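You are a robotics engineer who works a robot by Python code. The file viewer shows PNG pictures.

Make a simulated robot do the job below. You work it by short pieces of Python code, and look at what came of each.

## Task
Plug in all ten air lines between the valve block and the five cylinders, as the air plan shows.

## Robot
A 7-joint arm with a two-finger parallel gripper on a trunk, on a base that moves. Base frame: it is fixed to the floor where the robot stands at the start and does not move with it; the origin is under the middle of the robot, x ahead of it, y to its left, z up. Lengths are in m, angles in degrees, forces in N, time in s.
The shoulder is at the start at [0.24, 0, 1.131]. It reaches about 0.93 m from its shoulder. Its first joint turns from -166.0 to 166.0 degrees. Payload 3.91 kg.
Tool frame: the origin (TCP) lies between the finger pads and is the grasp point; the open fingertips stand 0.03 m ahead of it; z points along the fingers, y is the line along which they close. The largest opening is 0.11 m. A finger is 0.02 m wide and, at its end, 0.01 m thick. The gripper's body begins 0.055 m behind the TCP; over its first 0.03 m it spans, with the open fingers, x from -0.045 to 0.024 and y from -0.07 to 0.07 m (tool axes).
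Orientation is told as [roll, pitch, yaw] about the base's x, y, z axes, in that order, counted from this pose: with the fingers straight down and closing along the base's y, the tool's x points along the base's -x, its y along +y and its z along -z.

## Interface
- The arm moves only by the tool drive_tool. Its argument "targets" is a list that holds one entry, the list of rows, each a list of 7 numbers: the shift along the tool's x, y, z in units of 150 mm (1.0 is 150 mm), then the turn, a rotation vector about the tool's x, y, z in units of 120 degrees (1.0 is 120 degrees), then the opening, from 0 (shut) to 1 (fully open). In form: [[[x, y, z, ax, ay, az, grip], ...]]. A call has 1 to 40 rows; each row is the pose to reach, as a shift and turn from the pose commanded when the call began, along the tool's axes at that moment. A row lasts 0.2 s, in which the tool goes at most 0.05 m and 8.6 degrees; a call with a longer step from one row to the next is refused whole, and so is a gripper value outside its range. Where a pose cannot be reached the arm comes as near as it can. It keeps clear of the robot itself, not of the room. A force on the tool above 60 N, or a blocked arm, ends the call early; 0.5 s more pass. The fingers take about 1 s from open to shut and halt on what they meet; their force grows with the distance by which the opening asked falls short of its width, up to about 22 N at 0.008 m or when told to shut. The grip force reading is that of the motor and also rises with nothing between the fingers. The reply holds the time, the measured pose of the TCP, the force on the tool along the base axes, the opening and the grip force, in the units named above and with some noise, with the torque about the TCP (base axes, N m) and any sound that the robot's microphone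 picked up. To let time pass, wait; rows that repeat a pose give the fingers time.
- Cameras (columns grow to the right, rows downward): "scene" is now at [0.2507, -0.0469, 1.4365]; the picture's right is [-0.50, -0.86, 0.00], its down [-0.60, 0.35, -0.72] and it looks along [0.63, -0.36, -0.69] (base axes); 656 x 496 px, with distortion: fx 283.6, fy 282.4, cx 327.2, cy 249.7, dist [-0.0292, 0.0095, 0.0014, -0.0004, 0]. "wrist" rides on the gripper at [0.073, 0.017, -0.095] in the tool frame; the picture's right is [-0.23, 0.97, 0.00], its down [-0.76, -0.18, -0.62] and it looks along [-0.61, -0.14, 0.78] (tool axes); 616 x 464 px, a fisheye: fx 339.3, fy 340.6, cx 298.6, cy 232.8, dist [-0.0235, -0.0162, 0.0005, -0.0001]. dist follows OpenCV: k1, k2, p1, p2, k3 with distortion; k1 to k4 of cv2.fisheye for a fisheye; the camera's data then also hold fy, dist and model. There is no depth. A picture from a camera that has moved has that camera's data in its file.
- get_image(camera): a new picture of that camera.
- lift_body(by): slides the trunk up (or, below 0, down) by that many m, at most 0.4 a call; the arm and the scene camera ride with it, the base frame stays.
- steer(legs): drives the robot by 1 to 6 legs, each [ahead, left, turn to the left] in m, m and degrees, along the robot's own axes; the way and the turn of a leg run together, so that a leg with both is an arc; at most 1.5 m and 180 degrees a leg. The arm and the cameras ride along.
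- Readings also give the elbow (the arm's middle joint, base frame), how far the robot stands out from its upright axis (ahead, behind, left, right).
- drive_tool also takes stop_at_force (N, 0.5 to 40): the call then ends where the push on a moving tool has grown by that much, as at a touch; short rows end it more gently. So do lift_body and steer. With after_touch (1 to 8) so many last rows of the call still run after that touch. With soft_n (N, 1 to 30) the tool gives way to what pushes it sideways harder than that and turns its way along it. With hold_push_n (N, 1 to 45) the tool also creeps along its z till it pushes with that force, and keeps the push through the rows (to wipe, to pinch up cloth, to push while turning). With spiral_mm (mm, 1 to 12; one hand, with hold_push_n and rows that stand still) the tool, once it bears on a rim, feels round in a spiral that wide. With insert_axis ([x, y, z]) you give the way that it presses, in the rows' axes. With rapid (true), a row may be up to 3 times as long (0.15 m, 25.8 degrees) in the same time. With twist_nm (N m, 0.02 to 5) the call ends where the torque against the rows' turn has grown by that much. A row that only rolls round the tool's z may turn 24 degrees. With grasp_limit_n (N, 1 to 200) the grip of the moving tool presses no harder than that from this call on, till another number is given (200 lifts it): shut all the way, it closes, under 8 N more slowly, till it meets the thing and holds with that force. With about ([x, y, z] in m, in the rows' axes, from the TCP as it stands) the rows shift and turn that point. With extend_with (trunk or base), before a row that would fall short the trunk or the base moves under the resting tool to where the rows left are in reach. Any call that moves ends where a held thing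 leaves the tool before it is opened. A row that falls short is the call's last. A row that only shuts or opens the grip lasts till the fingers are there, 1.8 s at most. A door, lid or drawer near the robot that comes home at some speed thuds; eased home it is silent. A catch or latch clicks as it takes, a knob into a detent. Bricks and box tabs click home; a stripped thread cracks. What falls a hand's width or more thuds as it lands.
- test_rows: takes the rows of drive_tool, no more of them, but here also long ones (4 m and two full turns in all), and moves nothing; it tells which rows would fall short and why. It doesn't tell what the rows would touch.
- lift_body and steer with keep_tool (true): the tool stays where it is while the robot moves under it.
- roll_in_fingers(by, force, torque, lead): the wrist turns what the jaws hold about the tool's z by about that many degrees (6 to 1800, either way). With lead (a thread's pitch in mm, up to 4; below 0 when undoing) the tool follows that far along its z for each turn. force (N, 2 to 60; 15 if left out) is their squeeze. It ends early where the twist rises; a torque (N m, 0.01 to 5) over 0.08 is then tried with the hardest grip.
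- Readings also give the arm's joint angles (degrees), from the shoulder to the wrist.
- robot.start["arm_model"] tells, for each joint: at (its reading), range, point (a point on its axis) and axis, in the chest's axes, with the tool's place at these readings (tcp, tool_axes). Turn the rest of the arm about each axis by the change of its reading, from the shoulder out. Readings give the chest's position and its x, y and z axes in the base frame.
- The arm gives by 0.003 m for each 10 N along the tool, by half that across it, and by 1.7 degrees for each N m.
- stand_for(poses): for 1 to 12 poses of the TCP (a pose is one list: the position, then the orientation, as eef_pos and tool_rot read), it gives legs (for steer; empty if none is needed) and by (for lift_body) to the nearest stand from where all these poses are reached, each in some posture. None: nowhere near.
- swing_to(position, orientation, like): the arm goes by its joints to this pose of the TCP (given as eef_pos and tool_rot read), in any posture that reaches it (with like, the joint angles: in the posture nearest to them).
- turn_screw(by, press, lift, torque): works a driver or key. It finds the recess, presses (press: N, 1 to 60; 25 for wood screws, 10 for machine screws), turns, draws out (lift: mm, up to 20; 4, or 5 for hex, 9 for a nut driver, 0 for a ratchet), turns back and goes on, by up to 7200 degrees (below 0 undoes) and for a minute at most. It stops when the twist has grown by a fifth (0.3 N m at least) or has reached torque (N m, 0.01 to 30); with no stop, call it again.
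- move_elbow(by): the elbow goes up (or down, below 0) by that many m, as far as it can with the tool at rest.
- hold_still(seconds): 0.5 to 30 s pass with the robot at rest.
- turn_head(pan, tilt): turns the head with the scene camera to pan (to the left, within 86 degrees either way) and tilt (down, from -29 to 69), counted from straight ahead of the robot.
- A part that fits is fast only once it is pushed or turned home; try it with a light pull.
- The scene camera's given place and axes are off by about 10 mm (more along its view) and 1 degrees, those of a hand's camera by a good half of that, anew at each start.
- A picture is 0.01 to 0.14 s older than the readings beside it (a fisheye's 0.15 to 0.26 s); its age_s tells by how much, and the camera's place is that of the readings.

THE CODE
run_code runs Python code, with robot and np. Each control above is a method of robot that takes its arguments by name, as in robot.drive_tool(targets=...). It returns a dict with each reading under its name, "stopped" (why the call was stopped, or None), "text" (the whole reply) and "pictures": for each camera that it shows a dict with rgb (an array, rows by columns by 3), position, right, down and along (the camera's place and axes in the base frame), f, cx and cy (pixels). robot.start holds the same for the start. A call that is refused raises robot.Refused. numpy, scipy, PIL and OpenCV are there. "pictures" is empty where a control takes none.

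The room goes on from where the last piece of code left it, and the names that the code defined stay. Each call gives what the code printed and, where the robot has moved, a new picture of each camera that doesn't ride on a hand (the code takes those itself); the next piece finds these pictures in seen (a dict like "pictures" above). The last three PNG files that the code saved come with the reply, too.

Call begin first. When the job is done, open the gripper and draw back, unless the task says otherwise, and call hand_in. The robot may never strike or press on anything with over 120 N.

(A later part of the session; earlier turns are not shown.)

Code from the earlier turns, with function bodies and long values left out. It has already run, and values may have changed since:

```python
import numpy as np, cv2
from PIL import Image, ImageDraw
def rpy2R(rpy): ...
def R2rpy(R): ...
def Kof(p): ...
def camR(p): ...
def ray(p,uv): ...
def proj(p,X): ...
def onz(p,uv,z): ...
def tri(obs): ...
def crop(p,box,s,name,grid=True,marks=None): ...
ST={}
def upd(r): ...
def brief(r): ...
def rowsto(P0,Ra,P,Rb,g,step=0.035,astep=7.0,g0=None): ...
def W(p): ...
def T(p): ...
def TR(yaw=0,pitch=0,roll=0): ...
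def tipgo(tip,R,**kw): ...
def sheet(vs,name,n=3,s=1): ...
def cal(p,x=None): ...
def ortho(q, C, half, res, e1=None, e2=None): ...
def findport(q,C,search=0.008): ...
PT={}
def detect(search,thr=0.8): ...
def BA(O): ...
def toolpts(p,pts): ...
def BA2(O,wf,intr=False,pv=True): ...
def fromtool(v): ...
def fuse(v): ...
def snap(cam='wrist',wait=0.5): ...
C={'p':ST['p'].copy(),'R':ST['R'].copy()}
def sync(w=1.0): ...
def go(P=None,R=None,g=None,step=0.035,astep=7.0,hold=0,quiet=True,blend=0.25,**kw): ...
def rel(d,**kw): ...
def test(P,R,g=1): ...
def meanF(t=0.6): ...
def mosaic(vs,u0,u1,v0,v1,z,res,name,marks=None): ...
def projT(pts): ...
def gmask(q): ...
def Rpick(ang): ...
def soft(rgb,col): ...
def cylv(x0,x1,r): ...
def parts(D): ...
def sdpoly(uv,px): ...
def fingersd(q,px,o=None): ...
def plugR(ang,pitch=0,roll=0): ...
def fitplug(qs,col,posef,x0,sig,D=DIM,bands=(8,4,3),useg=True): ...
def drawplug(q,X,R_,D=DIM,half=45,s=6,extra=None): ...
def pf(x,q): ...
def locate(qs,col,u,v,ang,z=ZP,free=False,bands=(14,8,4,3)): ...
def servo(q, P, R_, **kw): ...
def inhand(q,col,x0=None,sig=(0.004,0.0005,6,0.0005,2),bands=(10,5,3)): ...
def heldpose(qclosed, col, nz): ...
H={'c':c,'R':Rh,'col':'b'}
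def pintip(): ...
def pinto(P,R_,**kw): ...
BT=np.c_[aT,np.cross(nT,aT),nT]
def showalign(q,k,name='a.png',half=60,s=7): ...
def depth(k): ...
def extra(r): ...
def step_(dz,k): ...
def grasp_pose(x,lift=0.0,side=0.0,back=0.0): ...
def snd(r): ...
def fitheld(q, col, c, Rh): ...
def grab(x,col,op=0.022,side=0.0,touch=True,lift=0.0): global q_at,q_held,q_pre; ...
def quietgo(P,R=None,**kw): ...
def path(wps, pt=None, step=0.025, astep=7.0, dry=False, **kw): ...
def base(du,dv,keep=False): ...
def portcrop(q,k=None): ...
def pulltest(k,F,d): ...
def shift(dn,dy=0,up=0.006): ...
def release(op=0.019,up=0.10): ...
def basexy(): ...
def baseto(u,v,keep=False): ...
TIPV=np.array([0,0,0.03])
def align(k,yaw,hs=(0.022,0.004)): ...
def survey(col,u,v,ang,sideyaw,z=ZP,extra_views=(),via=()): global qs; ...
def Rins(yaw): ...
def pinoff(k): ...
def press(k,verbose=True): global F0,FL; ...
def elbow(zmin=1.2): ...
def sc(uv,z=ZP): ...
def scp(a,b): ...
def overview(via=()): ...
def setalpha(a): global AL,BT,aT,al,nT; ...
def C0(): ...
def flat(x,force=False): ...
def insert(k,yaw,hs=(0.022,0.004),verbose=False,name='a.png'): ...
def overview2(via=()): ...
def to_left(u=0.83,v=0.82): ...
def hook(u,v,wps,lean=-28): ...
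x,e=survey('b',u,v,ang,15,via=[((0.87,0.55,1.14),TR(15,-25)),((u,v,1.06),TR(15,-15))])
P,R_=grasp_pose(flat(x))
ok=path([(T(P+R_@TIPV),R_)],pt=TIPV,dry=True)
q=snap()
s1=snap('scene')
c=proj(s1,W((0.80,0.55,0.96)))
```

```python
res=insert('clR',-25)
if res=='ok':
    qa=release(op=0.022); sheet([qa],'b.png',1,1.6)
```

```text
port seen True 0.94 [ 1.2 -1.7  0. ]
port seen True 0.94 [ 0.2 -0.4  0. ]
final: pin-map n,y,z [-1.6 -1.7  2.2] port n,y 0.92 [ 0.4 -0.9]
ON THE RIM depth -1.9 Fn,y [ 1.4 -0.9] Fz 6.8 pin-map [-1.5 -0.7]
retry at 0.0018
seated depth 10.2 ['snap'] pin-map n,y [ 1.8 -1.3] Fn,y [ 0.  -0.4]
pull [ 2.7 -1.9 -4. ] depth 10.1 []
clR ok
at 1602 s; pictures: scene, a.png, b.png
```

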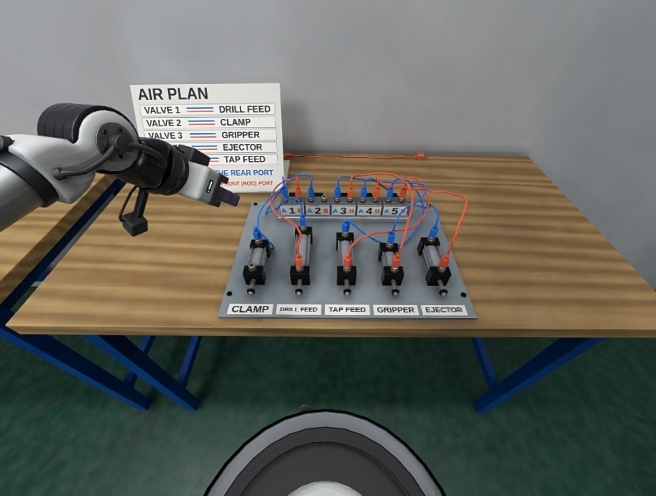

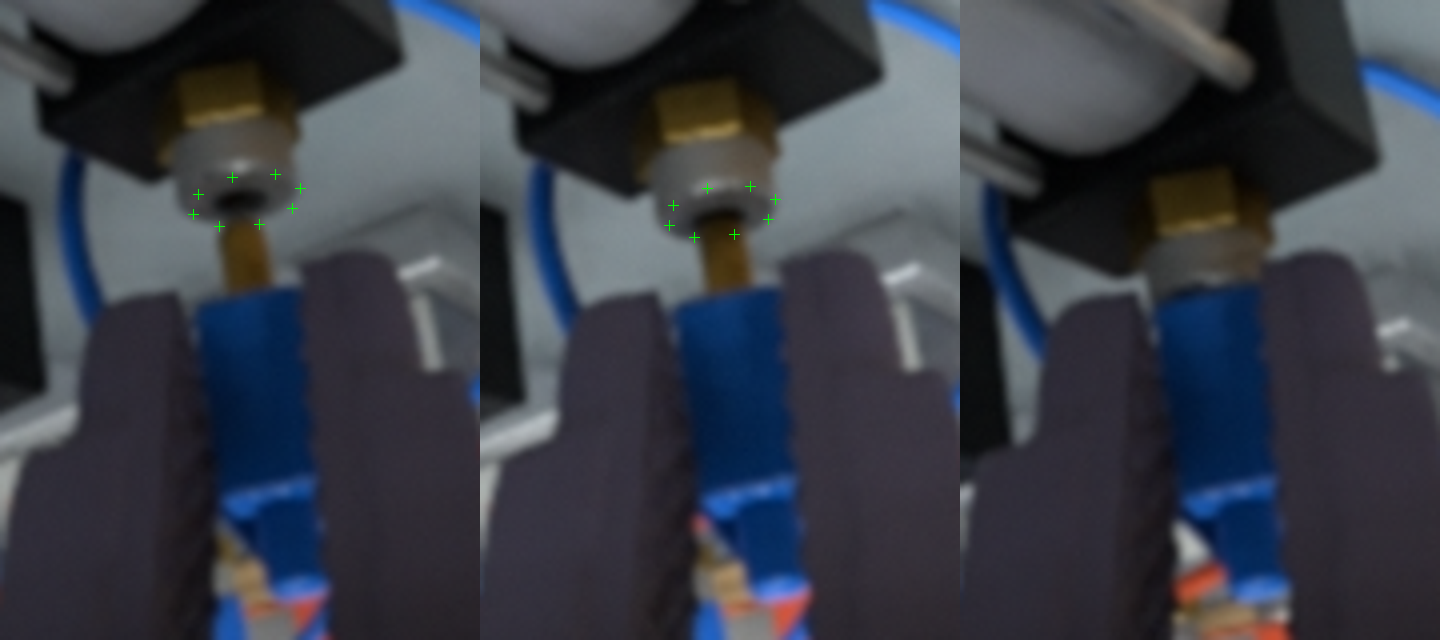

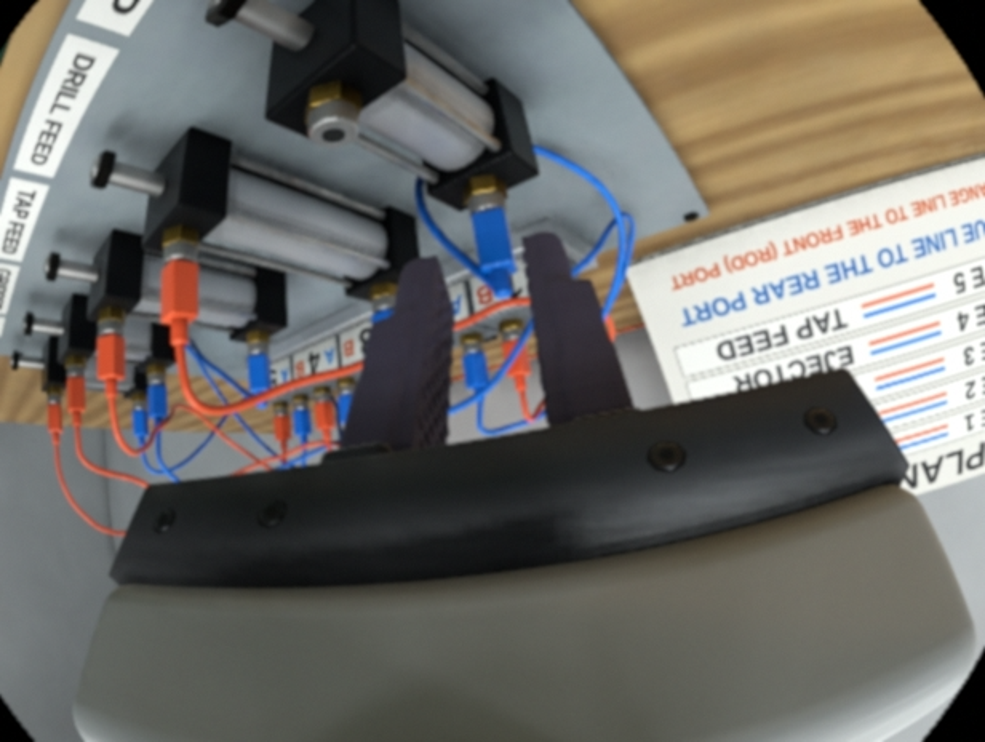

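```python
go(g=1)
path([((0.78,0.50,1.19),TR(0,-28))],pt=TIPV); elbow(1.25)
baseto(0.20,0.26); baseto(0.285,0.11)
print(basexy(), ST['r']['chest position'], ST['r']['trunk travel left (down, up)'])
path([((1.15,0.12,1.10),TR(0,-28)),((1.21,0.10,0.99),TR(0,-28))],pt=TIPV); elbow(1.2)
q=snap(); sheet([q],'a.png',1,1.6)
mosaic([q],1.15,1.32,-0.05,0.30,0.884,0.0003,'b.png')
```

```text
at [0.7798 0.5005 1.19  ] F [-0.1, 0.0, 0.1] q [-74.5, 106.7, 56.3, 107.7, -99.5, -93.5, -39.4] elbow [0.4185 0.7033 1.2342]
base [0.2014 0.2659] -24.0 dt 1.9 tool [0.9061 0.3876 1.2169] None  [-74.5, 106.8, 56.3, 107.7, -99.6, -93.5, -39.4]
base [0.2894 0.1115] -24.2 dt 2.2 tool [0.9928 0.2284 1.2163] None  [-74.5, 106.8, 56.3, 107.7, -99.6, -93.5, -39.4]
[0.2894 0.1115] [0.4357, -0.0799, 1.1084] [-0.623, 0.059]
at [1.2099 0.0993 0.9904] F [-0.5, 0.5, 0.3] q [-41.8, 97.3, 84.9, 85.5, -77.4, -75.5, -45.3] elbow [0.8158 0.3239 1.1564]
elbow [0.8112 0.3186 1.1976] [-41.9, 104.8, 92.8, 85.3, -85.2, -68.4, -46.4]
at 1615 s; pictures: scene, a.png, b.png
```

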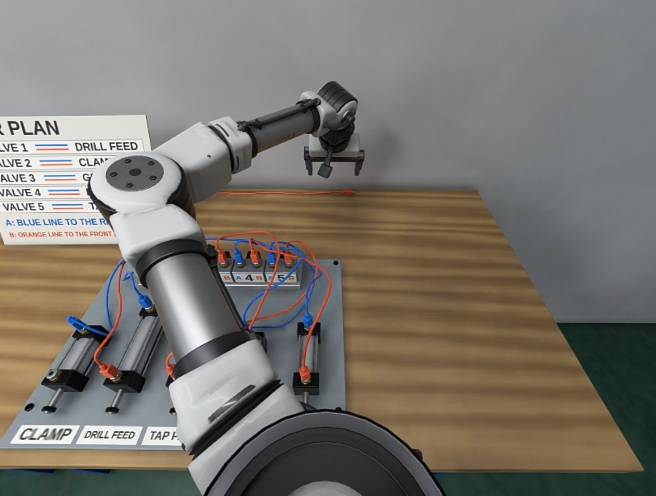

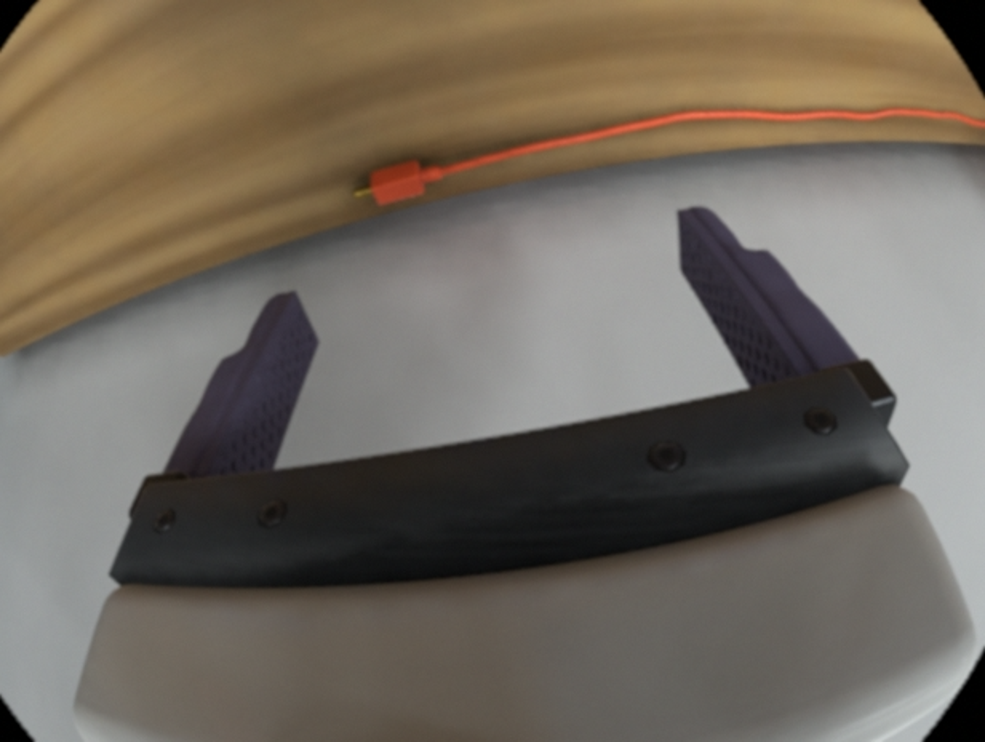

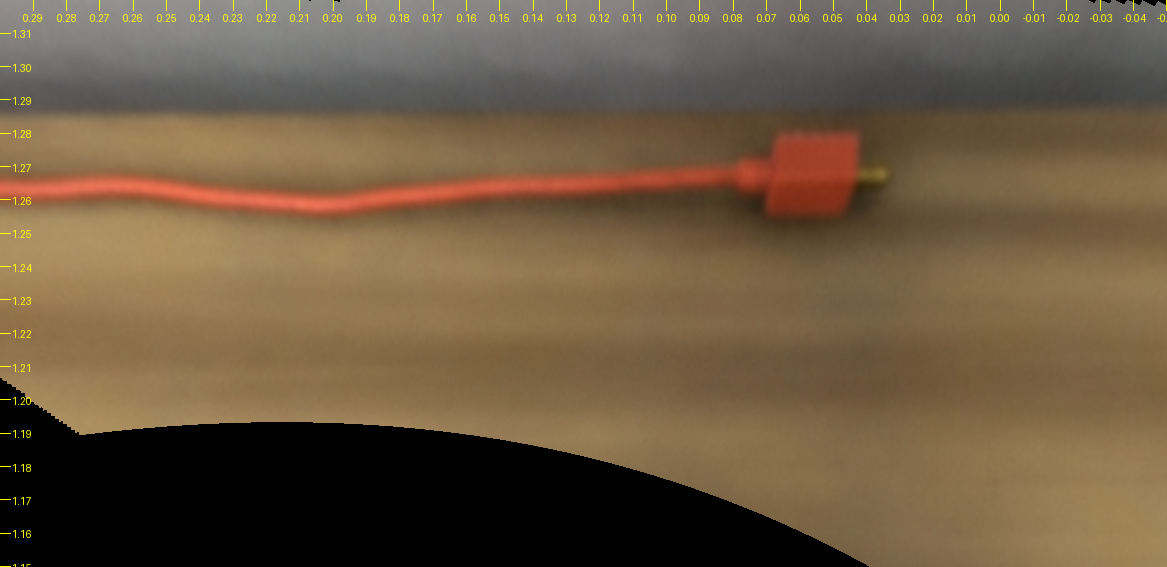

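```python
q3=hook(1.274,0.098,[(1.21,0.085),(1.15,0.05)])
mosaic([q3],1.08,1.30,-0.05,0.30,0.885,0.0003,'b.png')
print(T(ST['r']['elbow']))
```

```text
at [1.2737 0.0981 0.9148] F [-0.5, -0.4, 0.2] q [-30.9, 96.7, 97.6, 65.3, -82.6, -63.1, -37.7] elbow [0.8523 0.268  1.1454]
down True [1.2727 0.0982 0.8802]
at [1.1495 0.0492 0.8802] F [0.9, -0.1, 0.5] q [-41.2, 98.7, 99.7, 98.5, -71.9, -64.9, -63.9] elbow [0.8164 0.3195 1.1559]
[0.8181 0.3164 1.1919]
at 1640 s; pictures: scene, a.png, b.png
```

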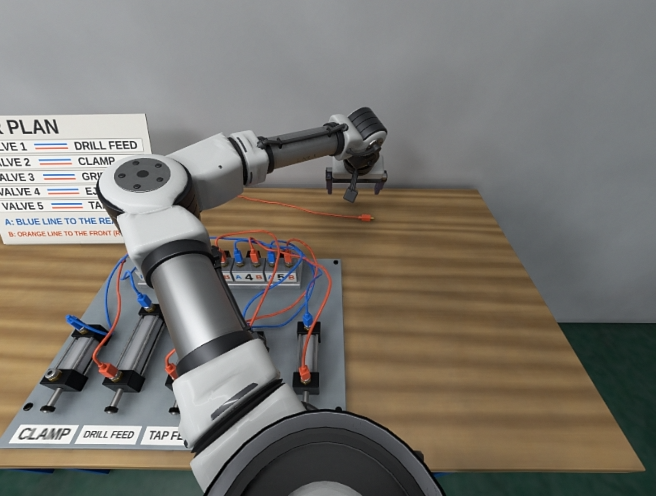

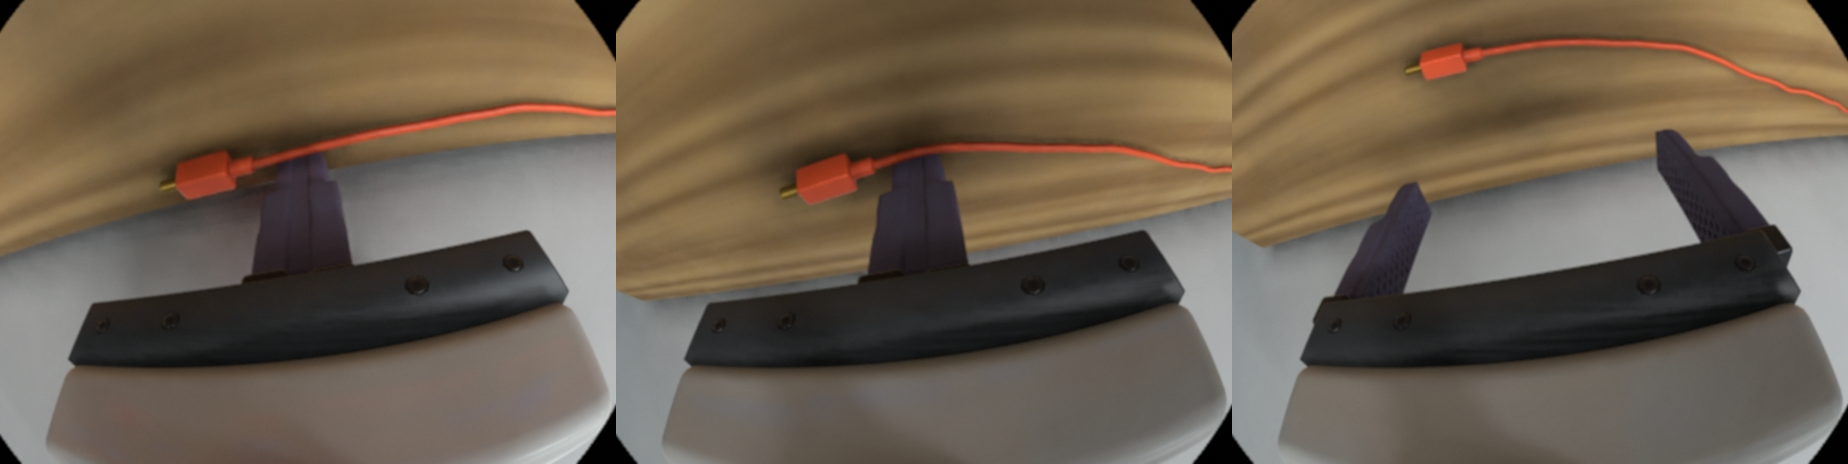

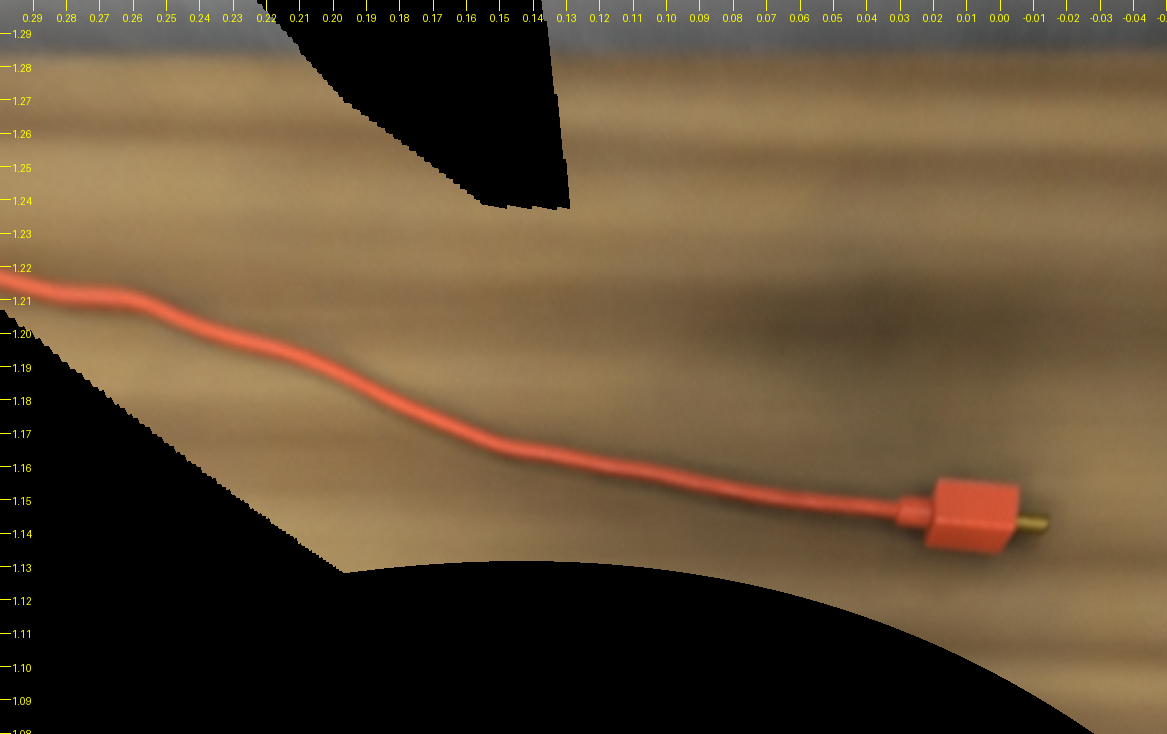

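```python
setalpha(40)
x,e=survey('o',1.144,0.009,-95,0); elbow(1.2)
P,R_=grasp_pose(flat(x))
ok=path([(T(P+R_@TIPV),R_)],pt=TIPV,dry=True)
```

```text
at [1.1437 0.0081 0.9594] F [0.0, 0.4, 0.3] q [-33.6, 104.0, 92.9, 87.7, -91.9, -78.7, -54.2] elbow [0.8387 0.2741 1.1908]
at [1.1438 0.0042 0.948 ] F [0.1, 0.4, -0.3] q [-40.1, 85.6, 83.5, 68.3, -130.4, -76.2, -108.1] elbow [0.8246 0.3174 1.075 ]
plug [  1.1445   0.0101 -94.6797   0.8859  -3.8855  -1.738 ] 0.166
elbow [0.826  0.3026 1.1727] [-37.7, 103.7, 111.4, 68.3, -163.3, -65.9, -91.6] out of reach, approached as far as the arm can: row 1
TEST (3 rows): every row is in reach
at 1647 s; pictures: scene, b.png
```

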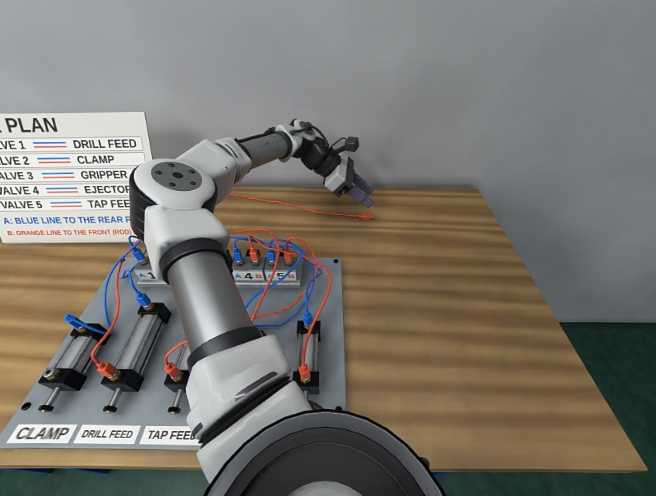

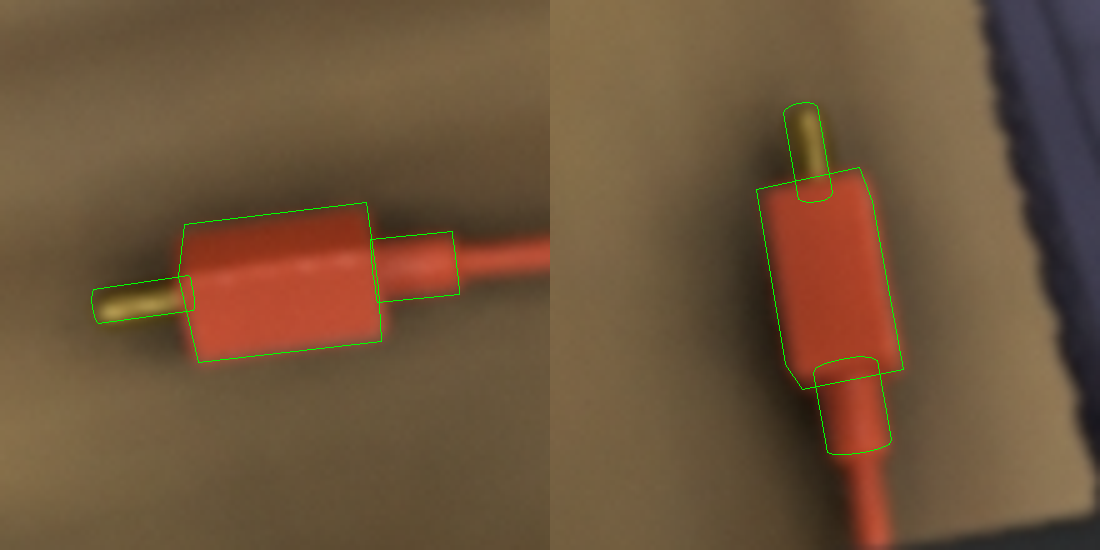

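```python
grab(flat(x),'o',op=0.024)
print(ST['r']['joint angles'], T(ST['r']['elbow']))
```

```text
refit [  1.1437   0.01   -95.9969] 0.199 shift mm [-0.8 -0.2]
touch True above planned mm -0.4
opening 0.0117 held a,n mm 0.4 -0.1 fit 0.6 0.198
[-39.7, 92.8, 100.0, 68.1, -146.4, -68.2, -97.7] [0.8273 0.3166 1.1106]
at 1656 s; pictures: scene, a.png
```

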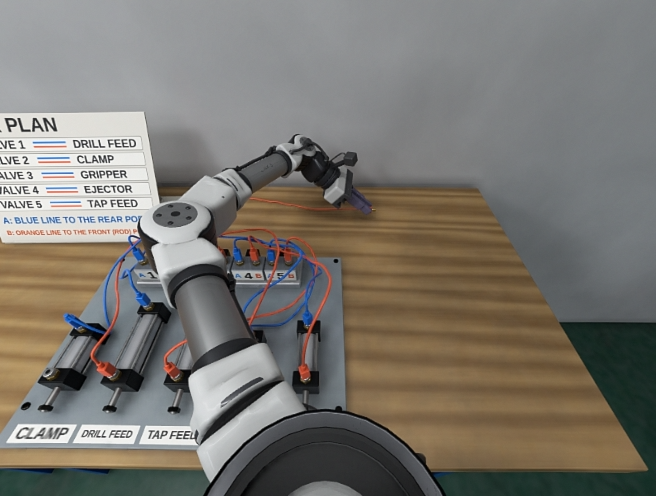

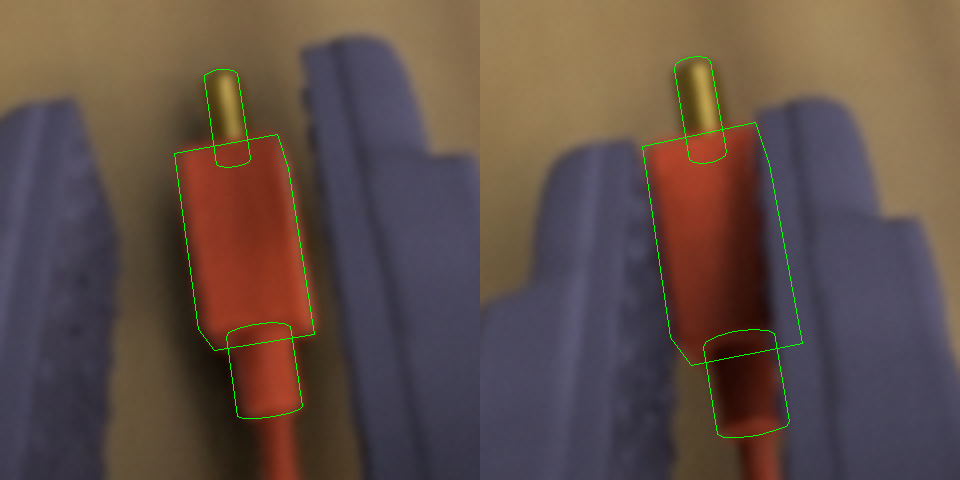

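```python
path([((1.14,0.02,0.98),C['R']),((1.135,0.04,1.10),TR(75,10))],step=0.018); elbow(1.2)
s0=snap('scene')
path([((1.13,0.06,1.22),TR(35,-30)),((1.12,0.10,1.35),TR(0,-55))],step=0.015)
s1=snap('scene',wait=1)
path([((1.08,0.18,1.50),TR(0,-65))],step=0.012)
s2=snap('scene',wait=2)
sheet([s0,s1],'a.png',2,1.2)
```

```text
at [1.1354 0.0413 1.099 ] F [-0.1, 0.1, -0.3] q [-28.9, 115.4, 91.5, 57.2, -122.4, -99.5, -106.7] elbow [0.8297 0.2389 1.2576]
at [1.1209 0.1016 1.3498] F [-0.4, -0.7, -0.4] q [-46.0, 112.7, 47.2, 89.3, -72.6, -94.0, -43.8] elbow [0.7717 0.3218 1.2628]
at [1.0817 0.1787 1.4996] F [-0.2, 0.1, 0.5] q [-48.9, 119.7, 33.2, 75.3, -70.0, -95.4, -29.1] elbow [0.7384 0.3232 1.3067]
at 1670 s; pictures: scene, a.png
```

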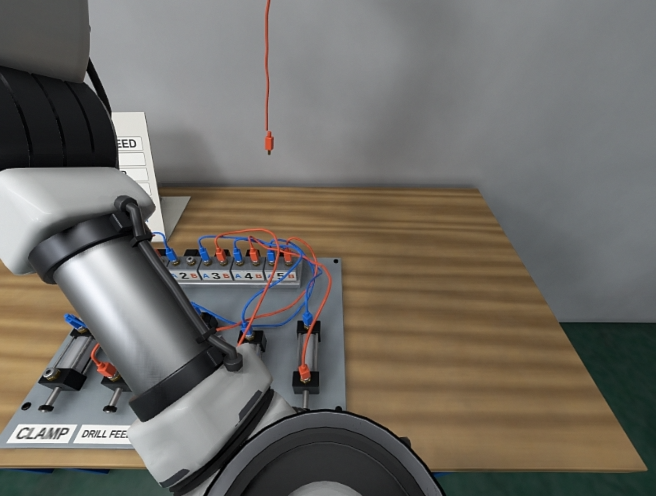

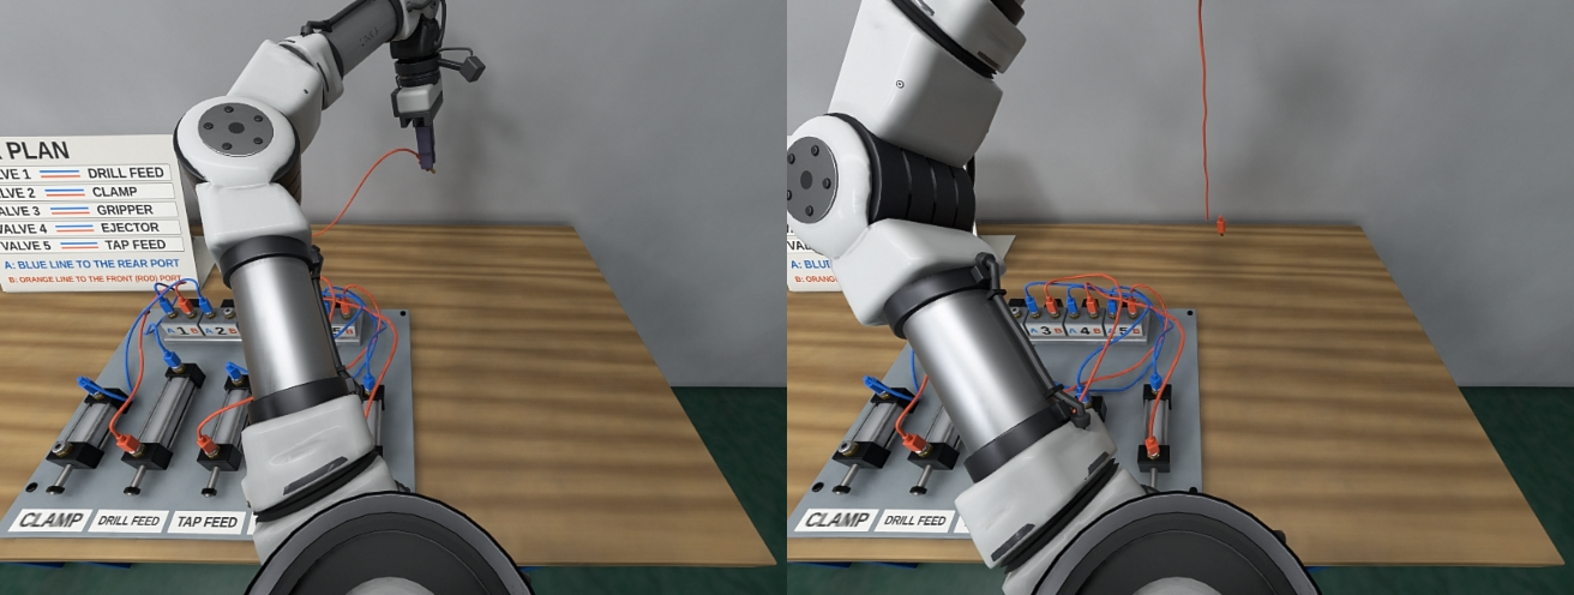

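```python
s1=to_left(0.83,0.79)
print(basexy(), ST['r']['chest position'])
```

```text
at [1.0007 0.2814 1.5096] F [-0.2, -0.5, -0.8] q [-60.8, 116.0, 21.0, 77.6, -74.8, -101.5, -21.1] elbow [0.6867 0.3769 1.2877]
base [0.2467 0.2769] -23.9 dt 3.9 tool [0.9639 0.2818 1.5364] None  [-45.5, 123.8, 32.6, 79.5, -70.8, -100.5, -36.9]
at [0.8302 0.7698 1.4728] F [0.4, -0.2, -0.3] q [-80.9, 113.8, 25.9, 67.5, -49.8, -105.4, -20.2] elbow [0.5509 0.5887 1.2717]
base [0.1518 0.3781] -23.7 dt 3.6 tool [0.8066 0.7447 1.5014] None  [-68.2, 117.3, 33.8, 69.8, -46.7, -108.8, -32.5]
at [0.8285 0.7908 1.3291] F [-0.7, -0.2, -0.5] q [-79.6, 106.5, 44.9, 90.2, -55.0, -106.9, -49.4] elbow [0.4688 0.7093 1.2282]
[0.1517 0.3782] [0.4208, 0.2225, 1.0995]
at 1700 s; pictures: scene
```

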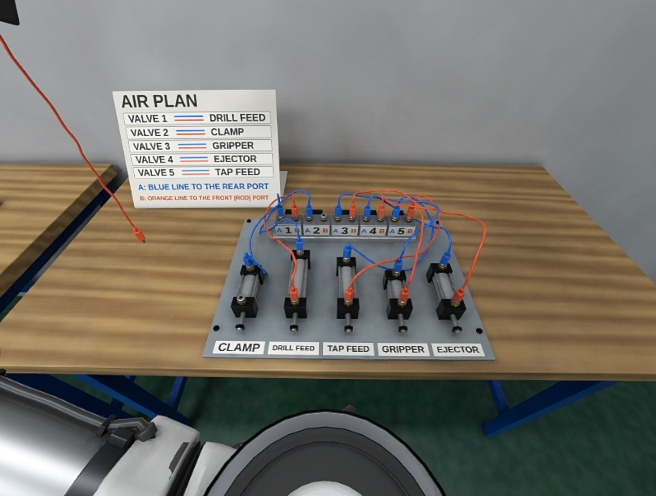

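```python
print({k:np.round(vv,4) for k,vv in PT.items() if k in ('taR','drR','drF','taF','clF','2B')})
path([((0.835,0.75,1.265),TR(55,-52)),((0.85,0.65,1.20),Rins(55))],step=0.015); elbow(1.22)
path([((0.875,0.53,1.125),Rins(35)),((0.90,0.43,1.07),Rins(12)),((0.915,0.3967,1.005),Rins(0))],step=0.015); elbow(1.2)
q=snap(); s1=snap('scene')
sheet([q],'a.png',1,1.6)
c=proj(s1,W((0.85,0.55,0.93))); crop(s1,(c[0]-150,c[1]-90,c[0]+150,c[1]+90),4,'b.png')
```

```text
{'2B': array([0.9309, 0.3967, 0.9525]), 'clF': array([0.7019, 0.5449, 0.9442]), 'drR': array([0.8273, 0.4455, 0.9442]), 'drF': array([0.7023, 0.4447, 0.9445]), 'taR': array([0.8081, 0.3451, 0.9443]), 'taF': array([0.7029, 0.3447, 0.9447])}
at [0.8517 0.6487 1.2009] F [0.1, -0.7, 0.6] q [-77.6, 110.6, 59.0, 104.0, -77.1, -108.7, -77.0] elbow [0.4851 0.6952 1.2438]
at [0.9158 0.3986 1.0054] F [-0.2, -0.2, -1.0] q [-64.6, 92.6, 73.5, 126.3, -66.8, -82.6, -61.3] elbow [0.5703 0.6917 1.1238]
elbow [0.5506 0.6868 1.2014] [-67.7, 105.3, 80.2, 126.5, -71.9, -69.9, -66.4]
at 1711 s; pictures: scene, a.png, b.png
```

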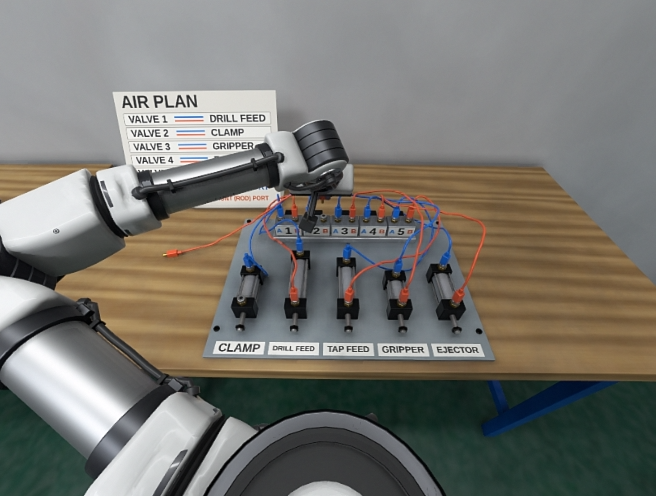

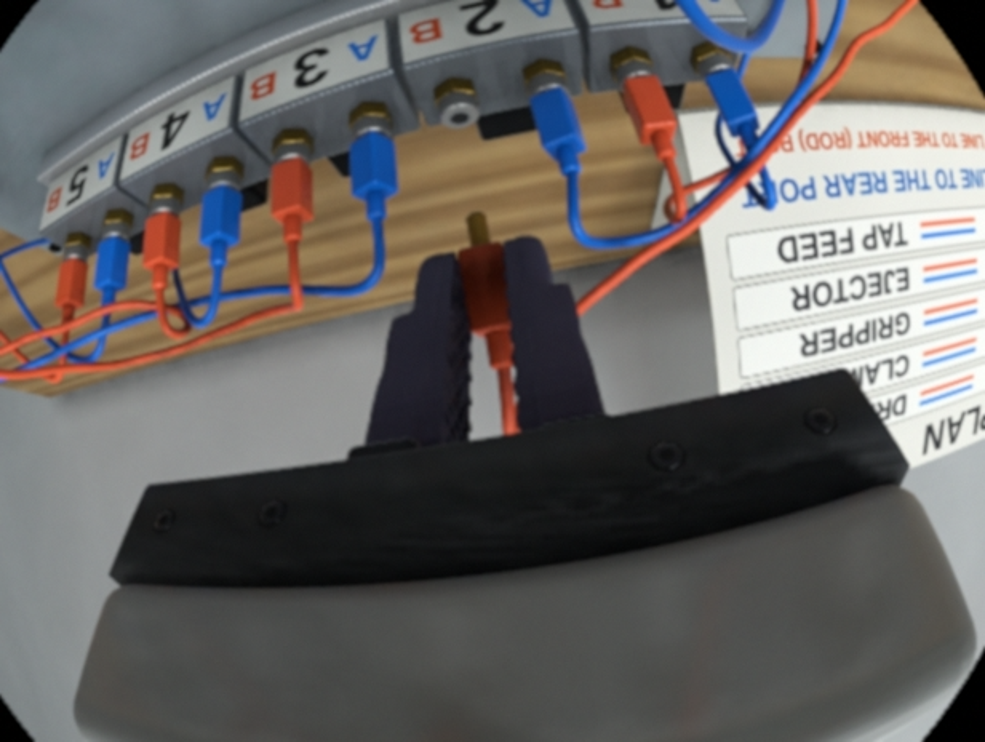

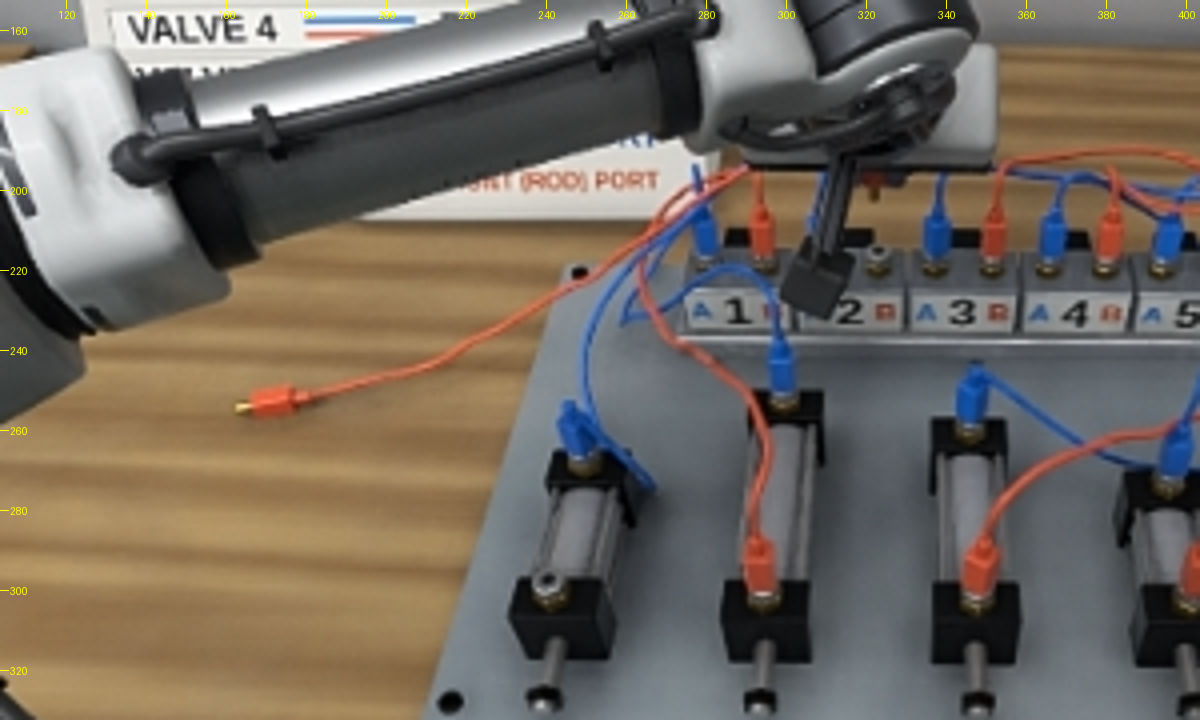

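```python
path([((0.928,0.3967,0.985),Rins(5))],step=0.01); res=insert('2B',5)
if res=='ok':
    qa=release(op=0.018); sheet([qa],'b.png',1,1.6)
```

```text
at [0.9278 0.3967 0.9854] F [0.0, 0.4, 0.6] q [-64.4, 104.9, 84.1, 125.2, -67.7, -71.2, -73.0] elbow [0.5653 0.6802 1.1986]
port seen True 0.93 [-0.4  0.1  0. ]
port seen True 0.91 [ 1.3 -0.2  0. ]
final: pin-map n,y,z [-0.6  1.4  2.5] port n,y 0.64 [1.1 0.3]
ON THE RIM depth -0.1 Fn,y [-0.6  0.6] Fz 7.2 pin-map [-1.4 -0.5]
retry at -0.0018
ON THE RIM depth -0.8 Fn,y [-0.2  0.1] Fz 5.7 pin-map [-2.3 -1. ]
retry at 0.0018
ON THE RIM depth -0.4 Fn,y [-0.2  0.2] Fz 6.6 pin-map [ 1.8 -0.6]
retry at -0.0036
seated depth 11.0 ['snap'] pin-map n,y [-3.9 -0.3] Fn,y [-0.8  0.9]
pull [-2.   0.2 -6. ] depth 10.2 []
2B ok
at 1756 s; pictures: scene, a.png, b.png
```

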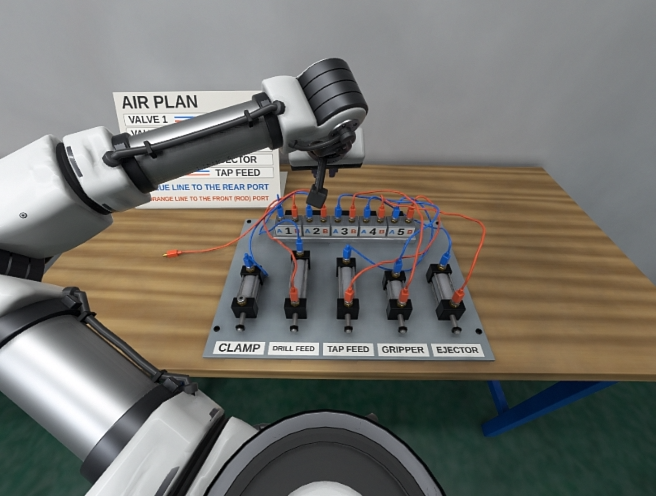

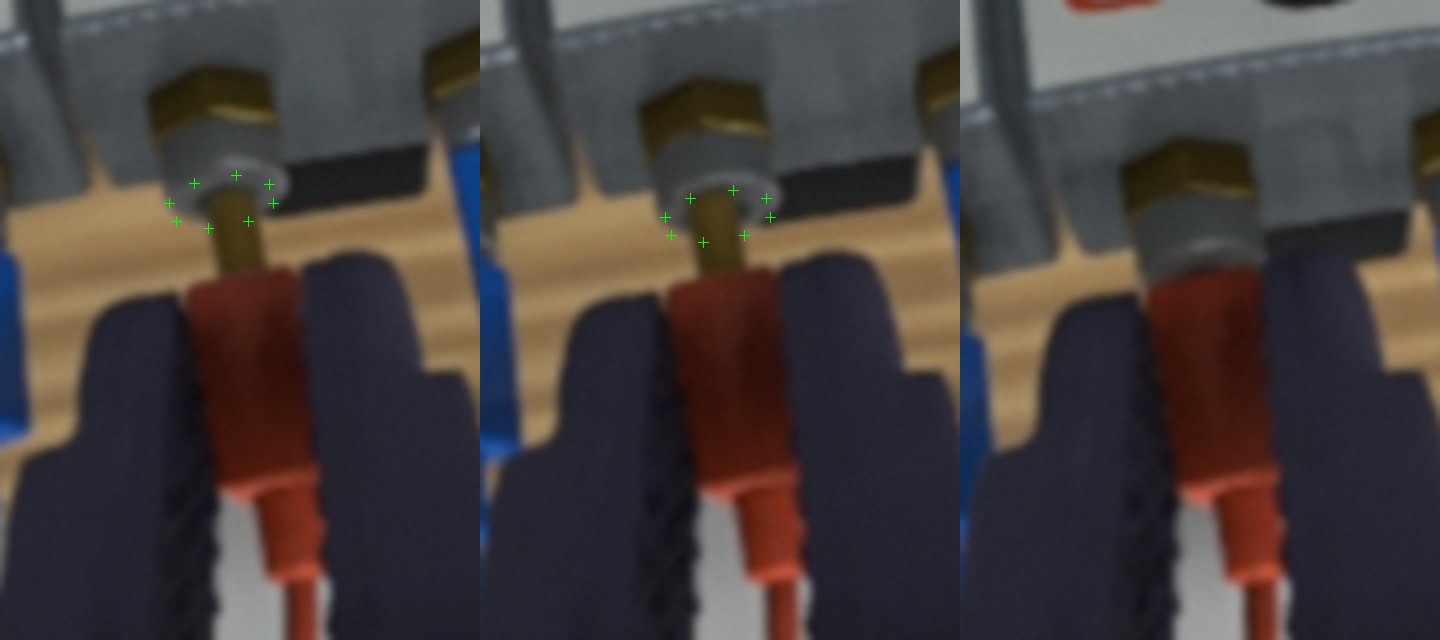

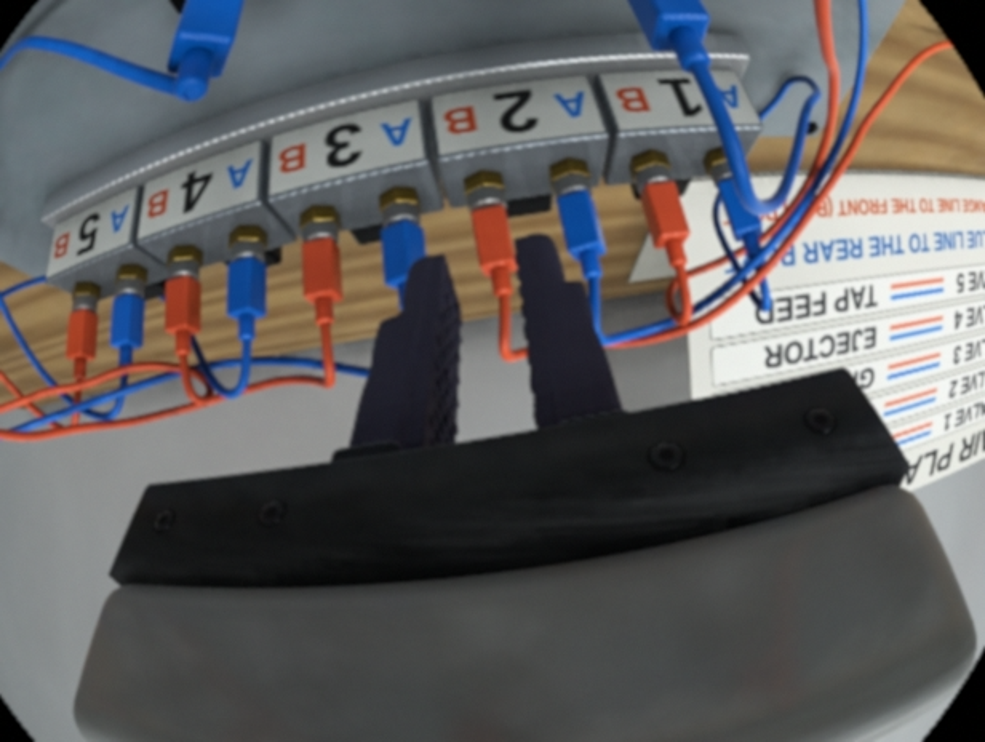

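```python
crop(seen['scene'],(130,190,330,310),6,'b.png')
```

```text
at 1756 s; pictures: b.png
```

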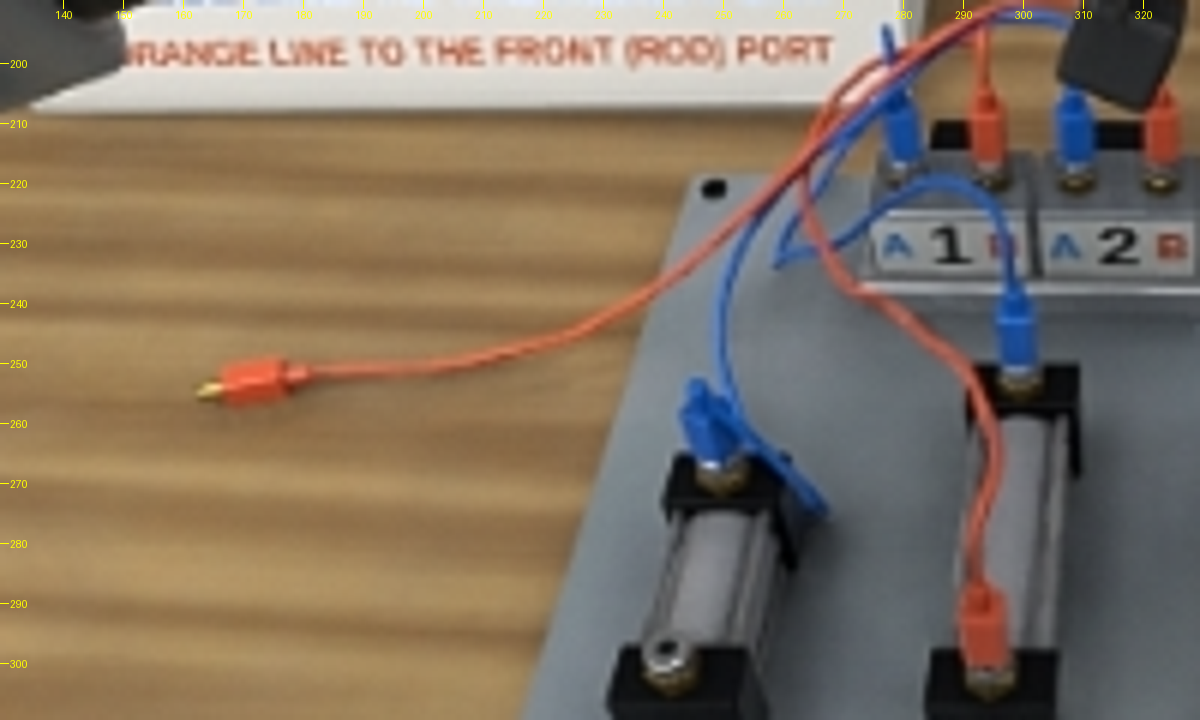

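```python
u,v,ang=scp((171.5,253),(181,251.5)); u-=0.004; v-=0.005; print(u,v,ang)
x,e=survey('o',u,v,ang+3,15,via=[((0.87,0.55,1.15),TR(15,-25)),((u,v,1.07),TR(15,-15))]); elbow(1.2)
P,R_=grasp_pose(flat(x))
ok=path([(T(P+R_@TIPV),R_)],pt=TIPV,dry=True)
```

```text
0.8634395655039437 0.7621248142997067 103.24295402672053
at [0.8611 0.7626 0.9596] F [-0.1, -0.8, -0.5] q [-85.4, 91.5, 78.3, 90.0, -86.4, -87.3, -18.5] elbow [0.4456 0.7368 1.1126]
at [0.8627 0.7673 0.9492] F [0.2, -0.2, 1.0] q [-63.2, 106.4, 107.6, 87.9, -67.8, -104.2, 54.2] elbow [0.5721 0.6771 1.1921]
plug [  0.8619   0.7601 105.3398   0.886    2.1148   3.542 ] 0.183
TEST (3 rows): every row is in reach
at 1766 s; pictures: scene, b.png
```

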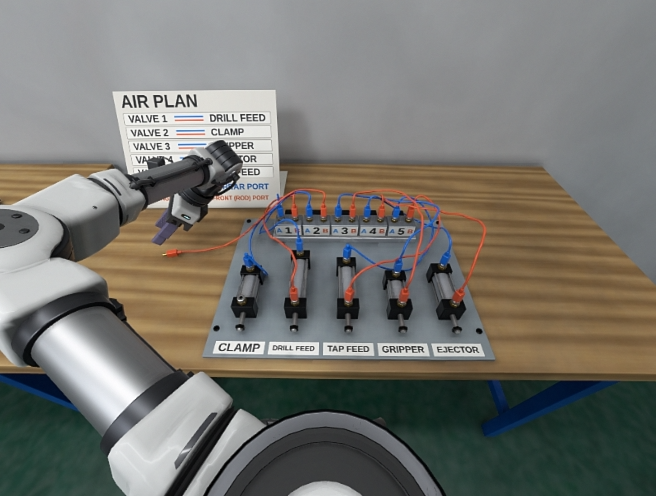

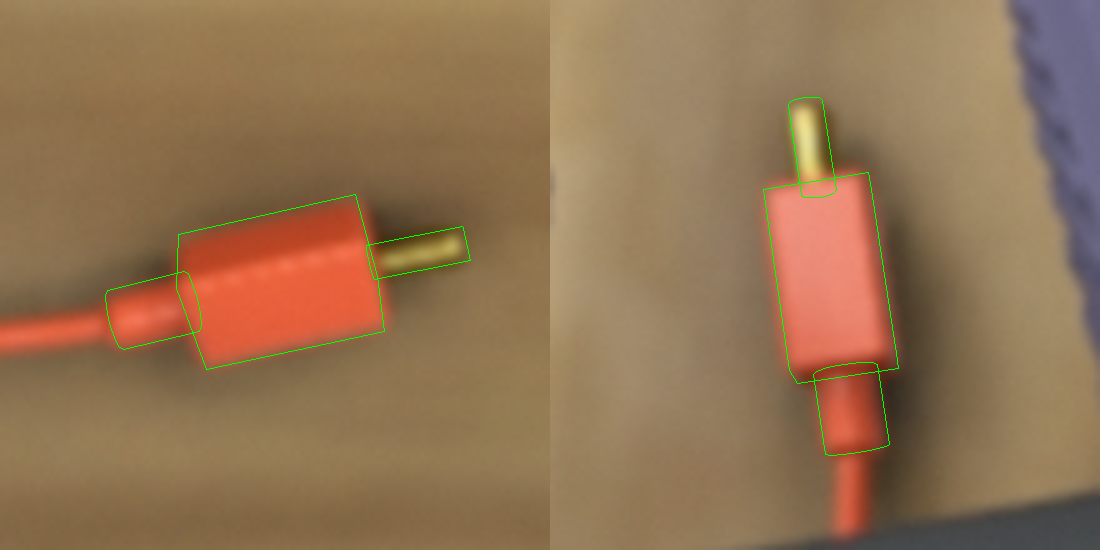

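```python
grab(flat(x),'o',op=0.024)
print(ST['r']['joint angles'], T(ST['r']['elbow']))
```

```text
refit [ 0.8653  0.7587 93.9609] 0.3 shift mm [ 3.4 -1.4]
touch True above planned mm -0.4
opening 0.0117 held a,n mm 2.3 -0.2 fit 2.4 0.413
[-66.9, 104.6, 109.6, 96.9, -60.2, -96.4, 56.0] [0.5506 0.6937 1.1794]
at 1776 s; pictures: scene, a.png
```

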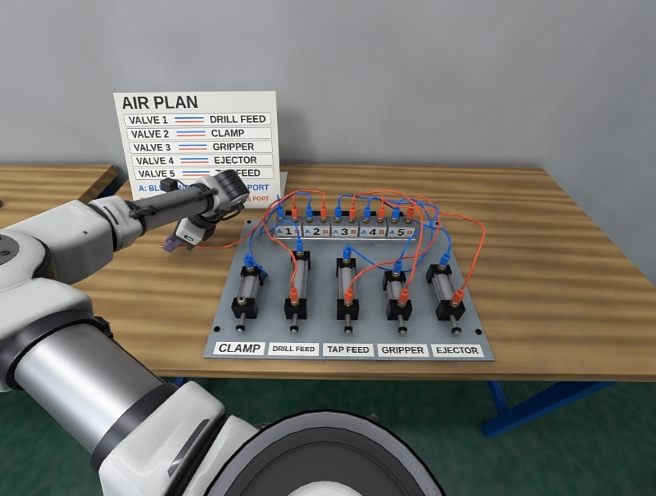

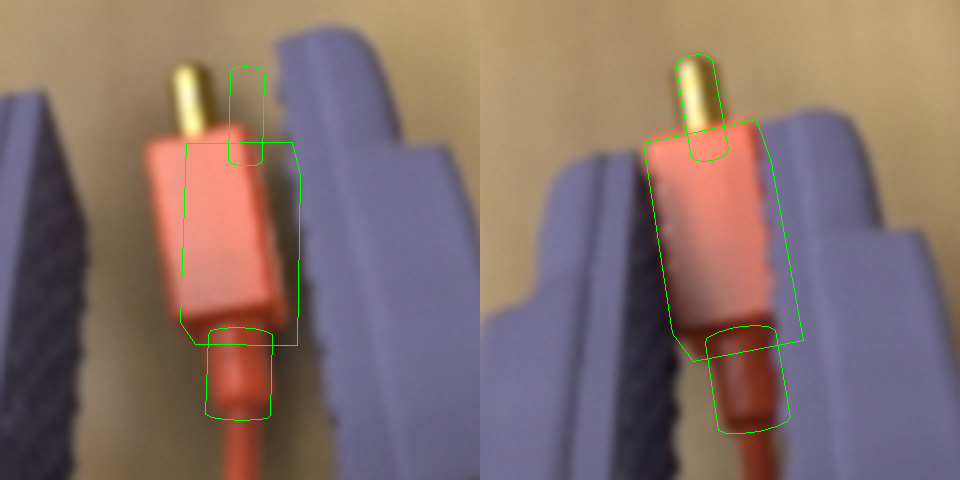

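```python
path([((0.86,0.765,0.97),C['R']),((0.85,0.72,1.06),TR(-60,15)),((0.81,0.65,1.10),Rins(-25))],step=0.018); elbow(1.22)
baseto(0.02,0.38,True); elbow(1.22)
q=snap(); c,ds,e=fitheld(q,'o',H['c'],BT); print('refit along',round(ds*1000,1),round(e,3))
i1=drawplug(q,q['tp']+q['tR']@H['c'],q['tR']@BT,half=60,s=4); i2=drawplug(q,q['tp']+q['tR']@c,q['tR']@BT,half=60,s=4)
Image.fromarray(np.hstack([i1,i2])).save('c.png'); cnew=c
path([((0.72,0.575,1.06),Rins(-25)),((0.698,0.5465,1.0),Rins(-25))],step=0.015); elbow(1.2)
q=snap(); s1=snap('scene')
sheet([q],'a.png',1,1.6)
c=proj(s1,W((0.80,0.52,0.96))); crop(s1,(c[0]-110,c[1]-70,c[0]+110,c[1]+70),5,'b.png')
```

```text
at [0.81   0.6513 1.1007] F [0.0, -0.4, 0.0] q [-98.8, 88.2, 59.4, 108.4, -108.2, -80.6, 12.6] elbow [0.3611 0.7407 1.1177]
elbow [0.3173 0.7153 1.2218] [-107.0, 106.5, 72.8, 108.5, -125.8, -62.7, 21.9] 
base [0.0217 0.3788] -24.2 dt 3.4 tool [0.7908 0.6605 1.1417] None  [-85.3, 108.2, 80.5, 88.4, -122.5, -62.1, 21.9]
refit along 0.1 0.313
at [0.697  0.5464 1.0001] F [0.1, 0.0, -0.5] q [-102.3, 105.3, 83.0, 126.0, -108.1, -46.6, 2.2] elbow [0.2164 0.7233 1.2086]
at 1790 s; pictures: scene, c.png, a.png, b.png
```

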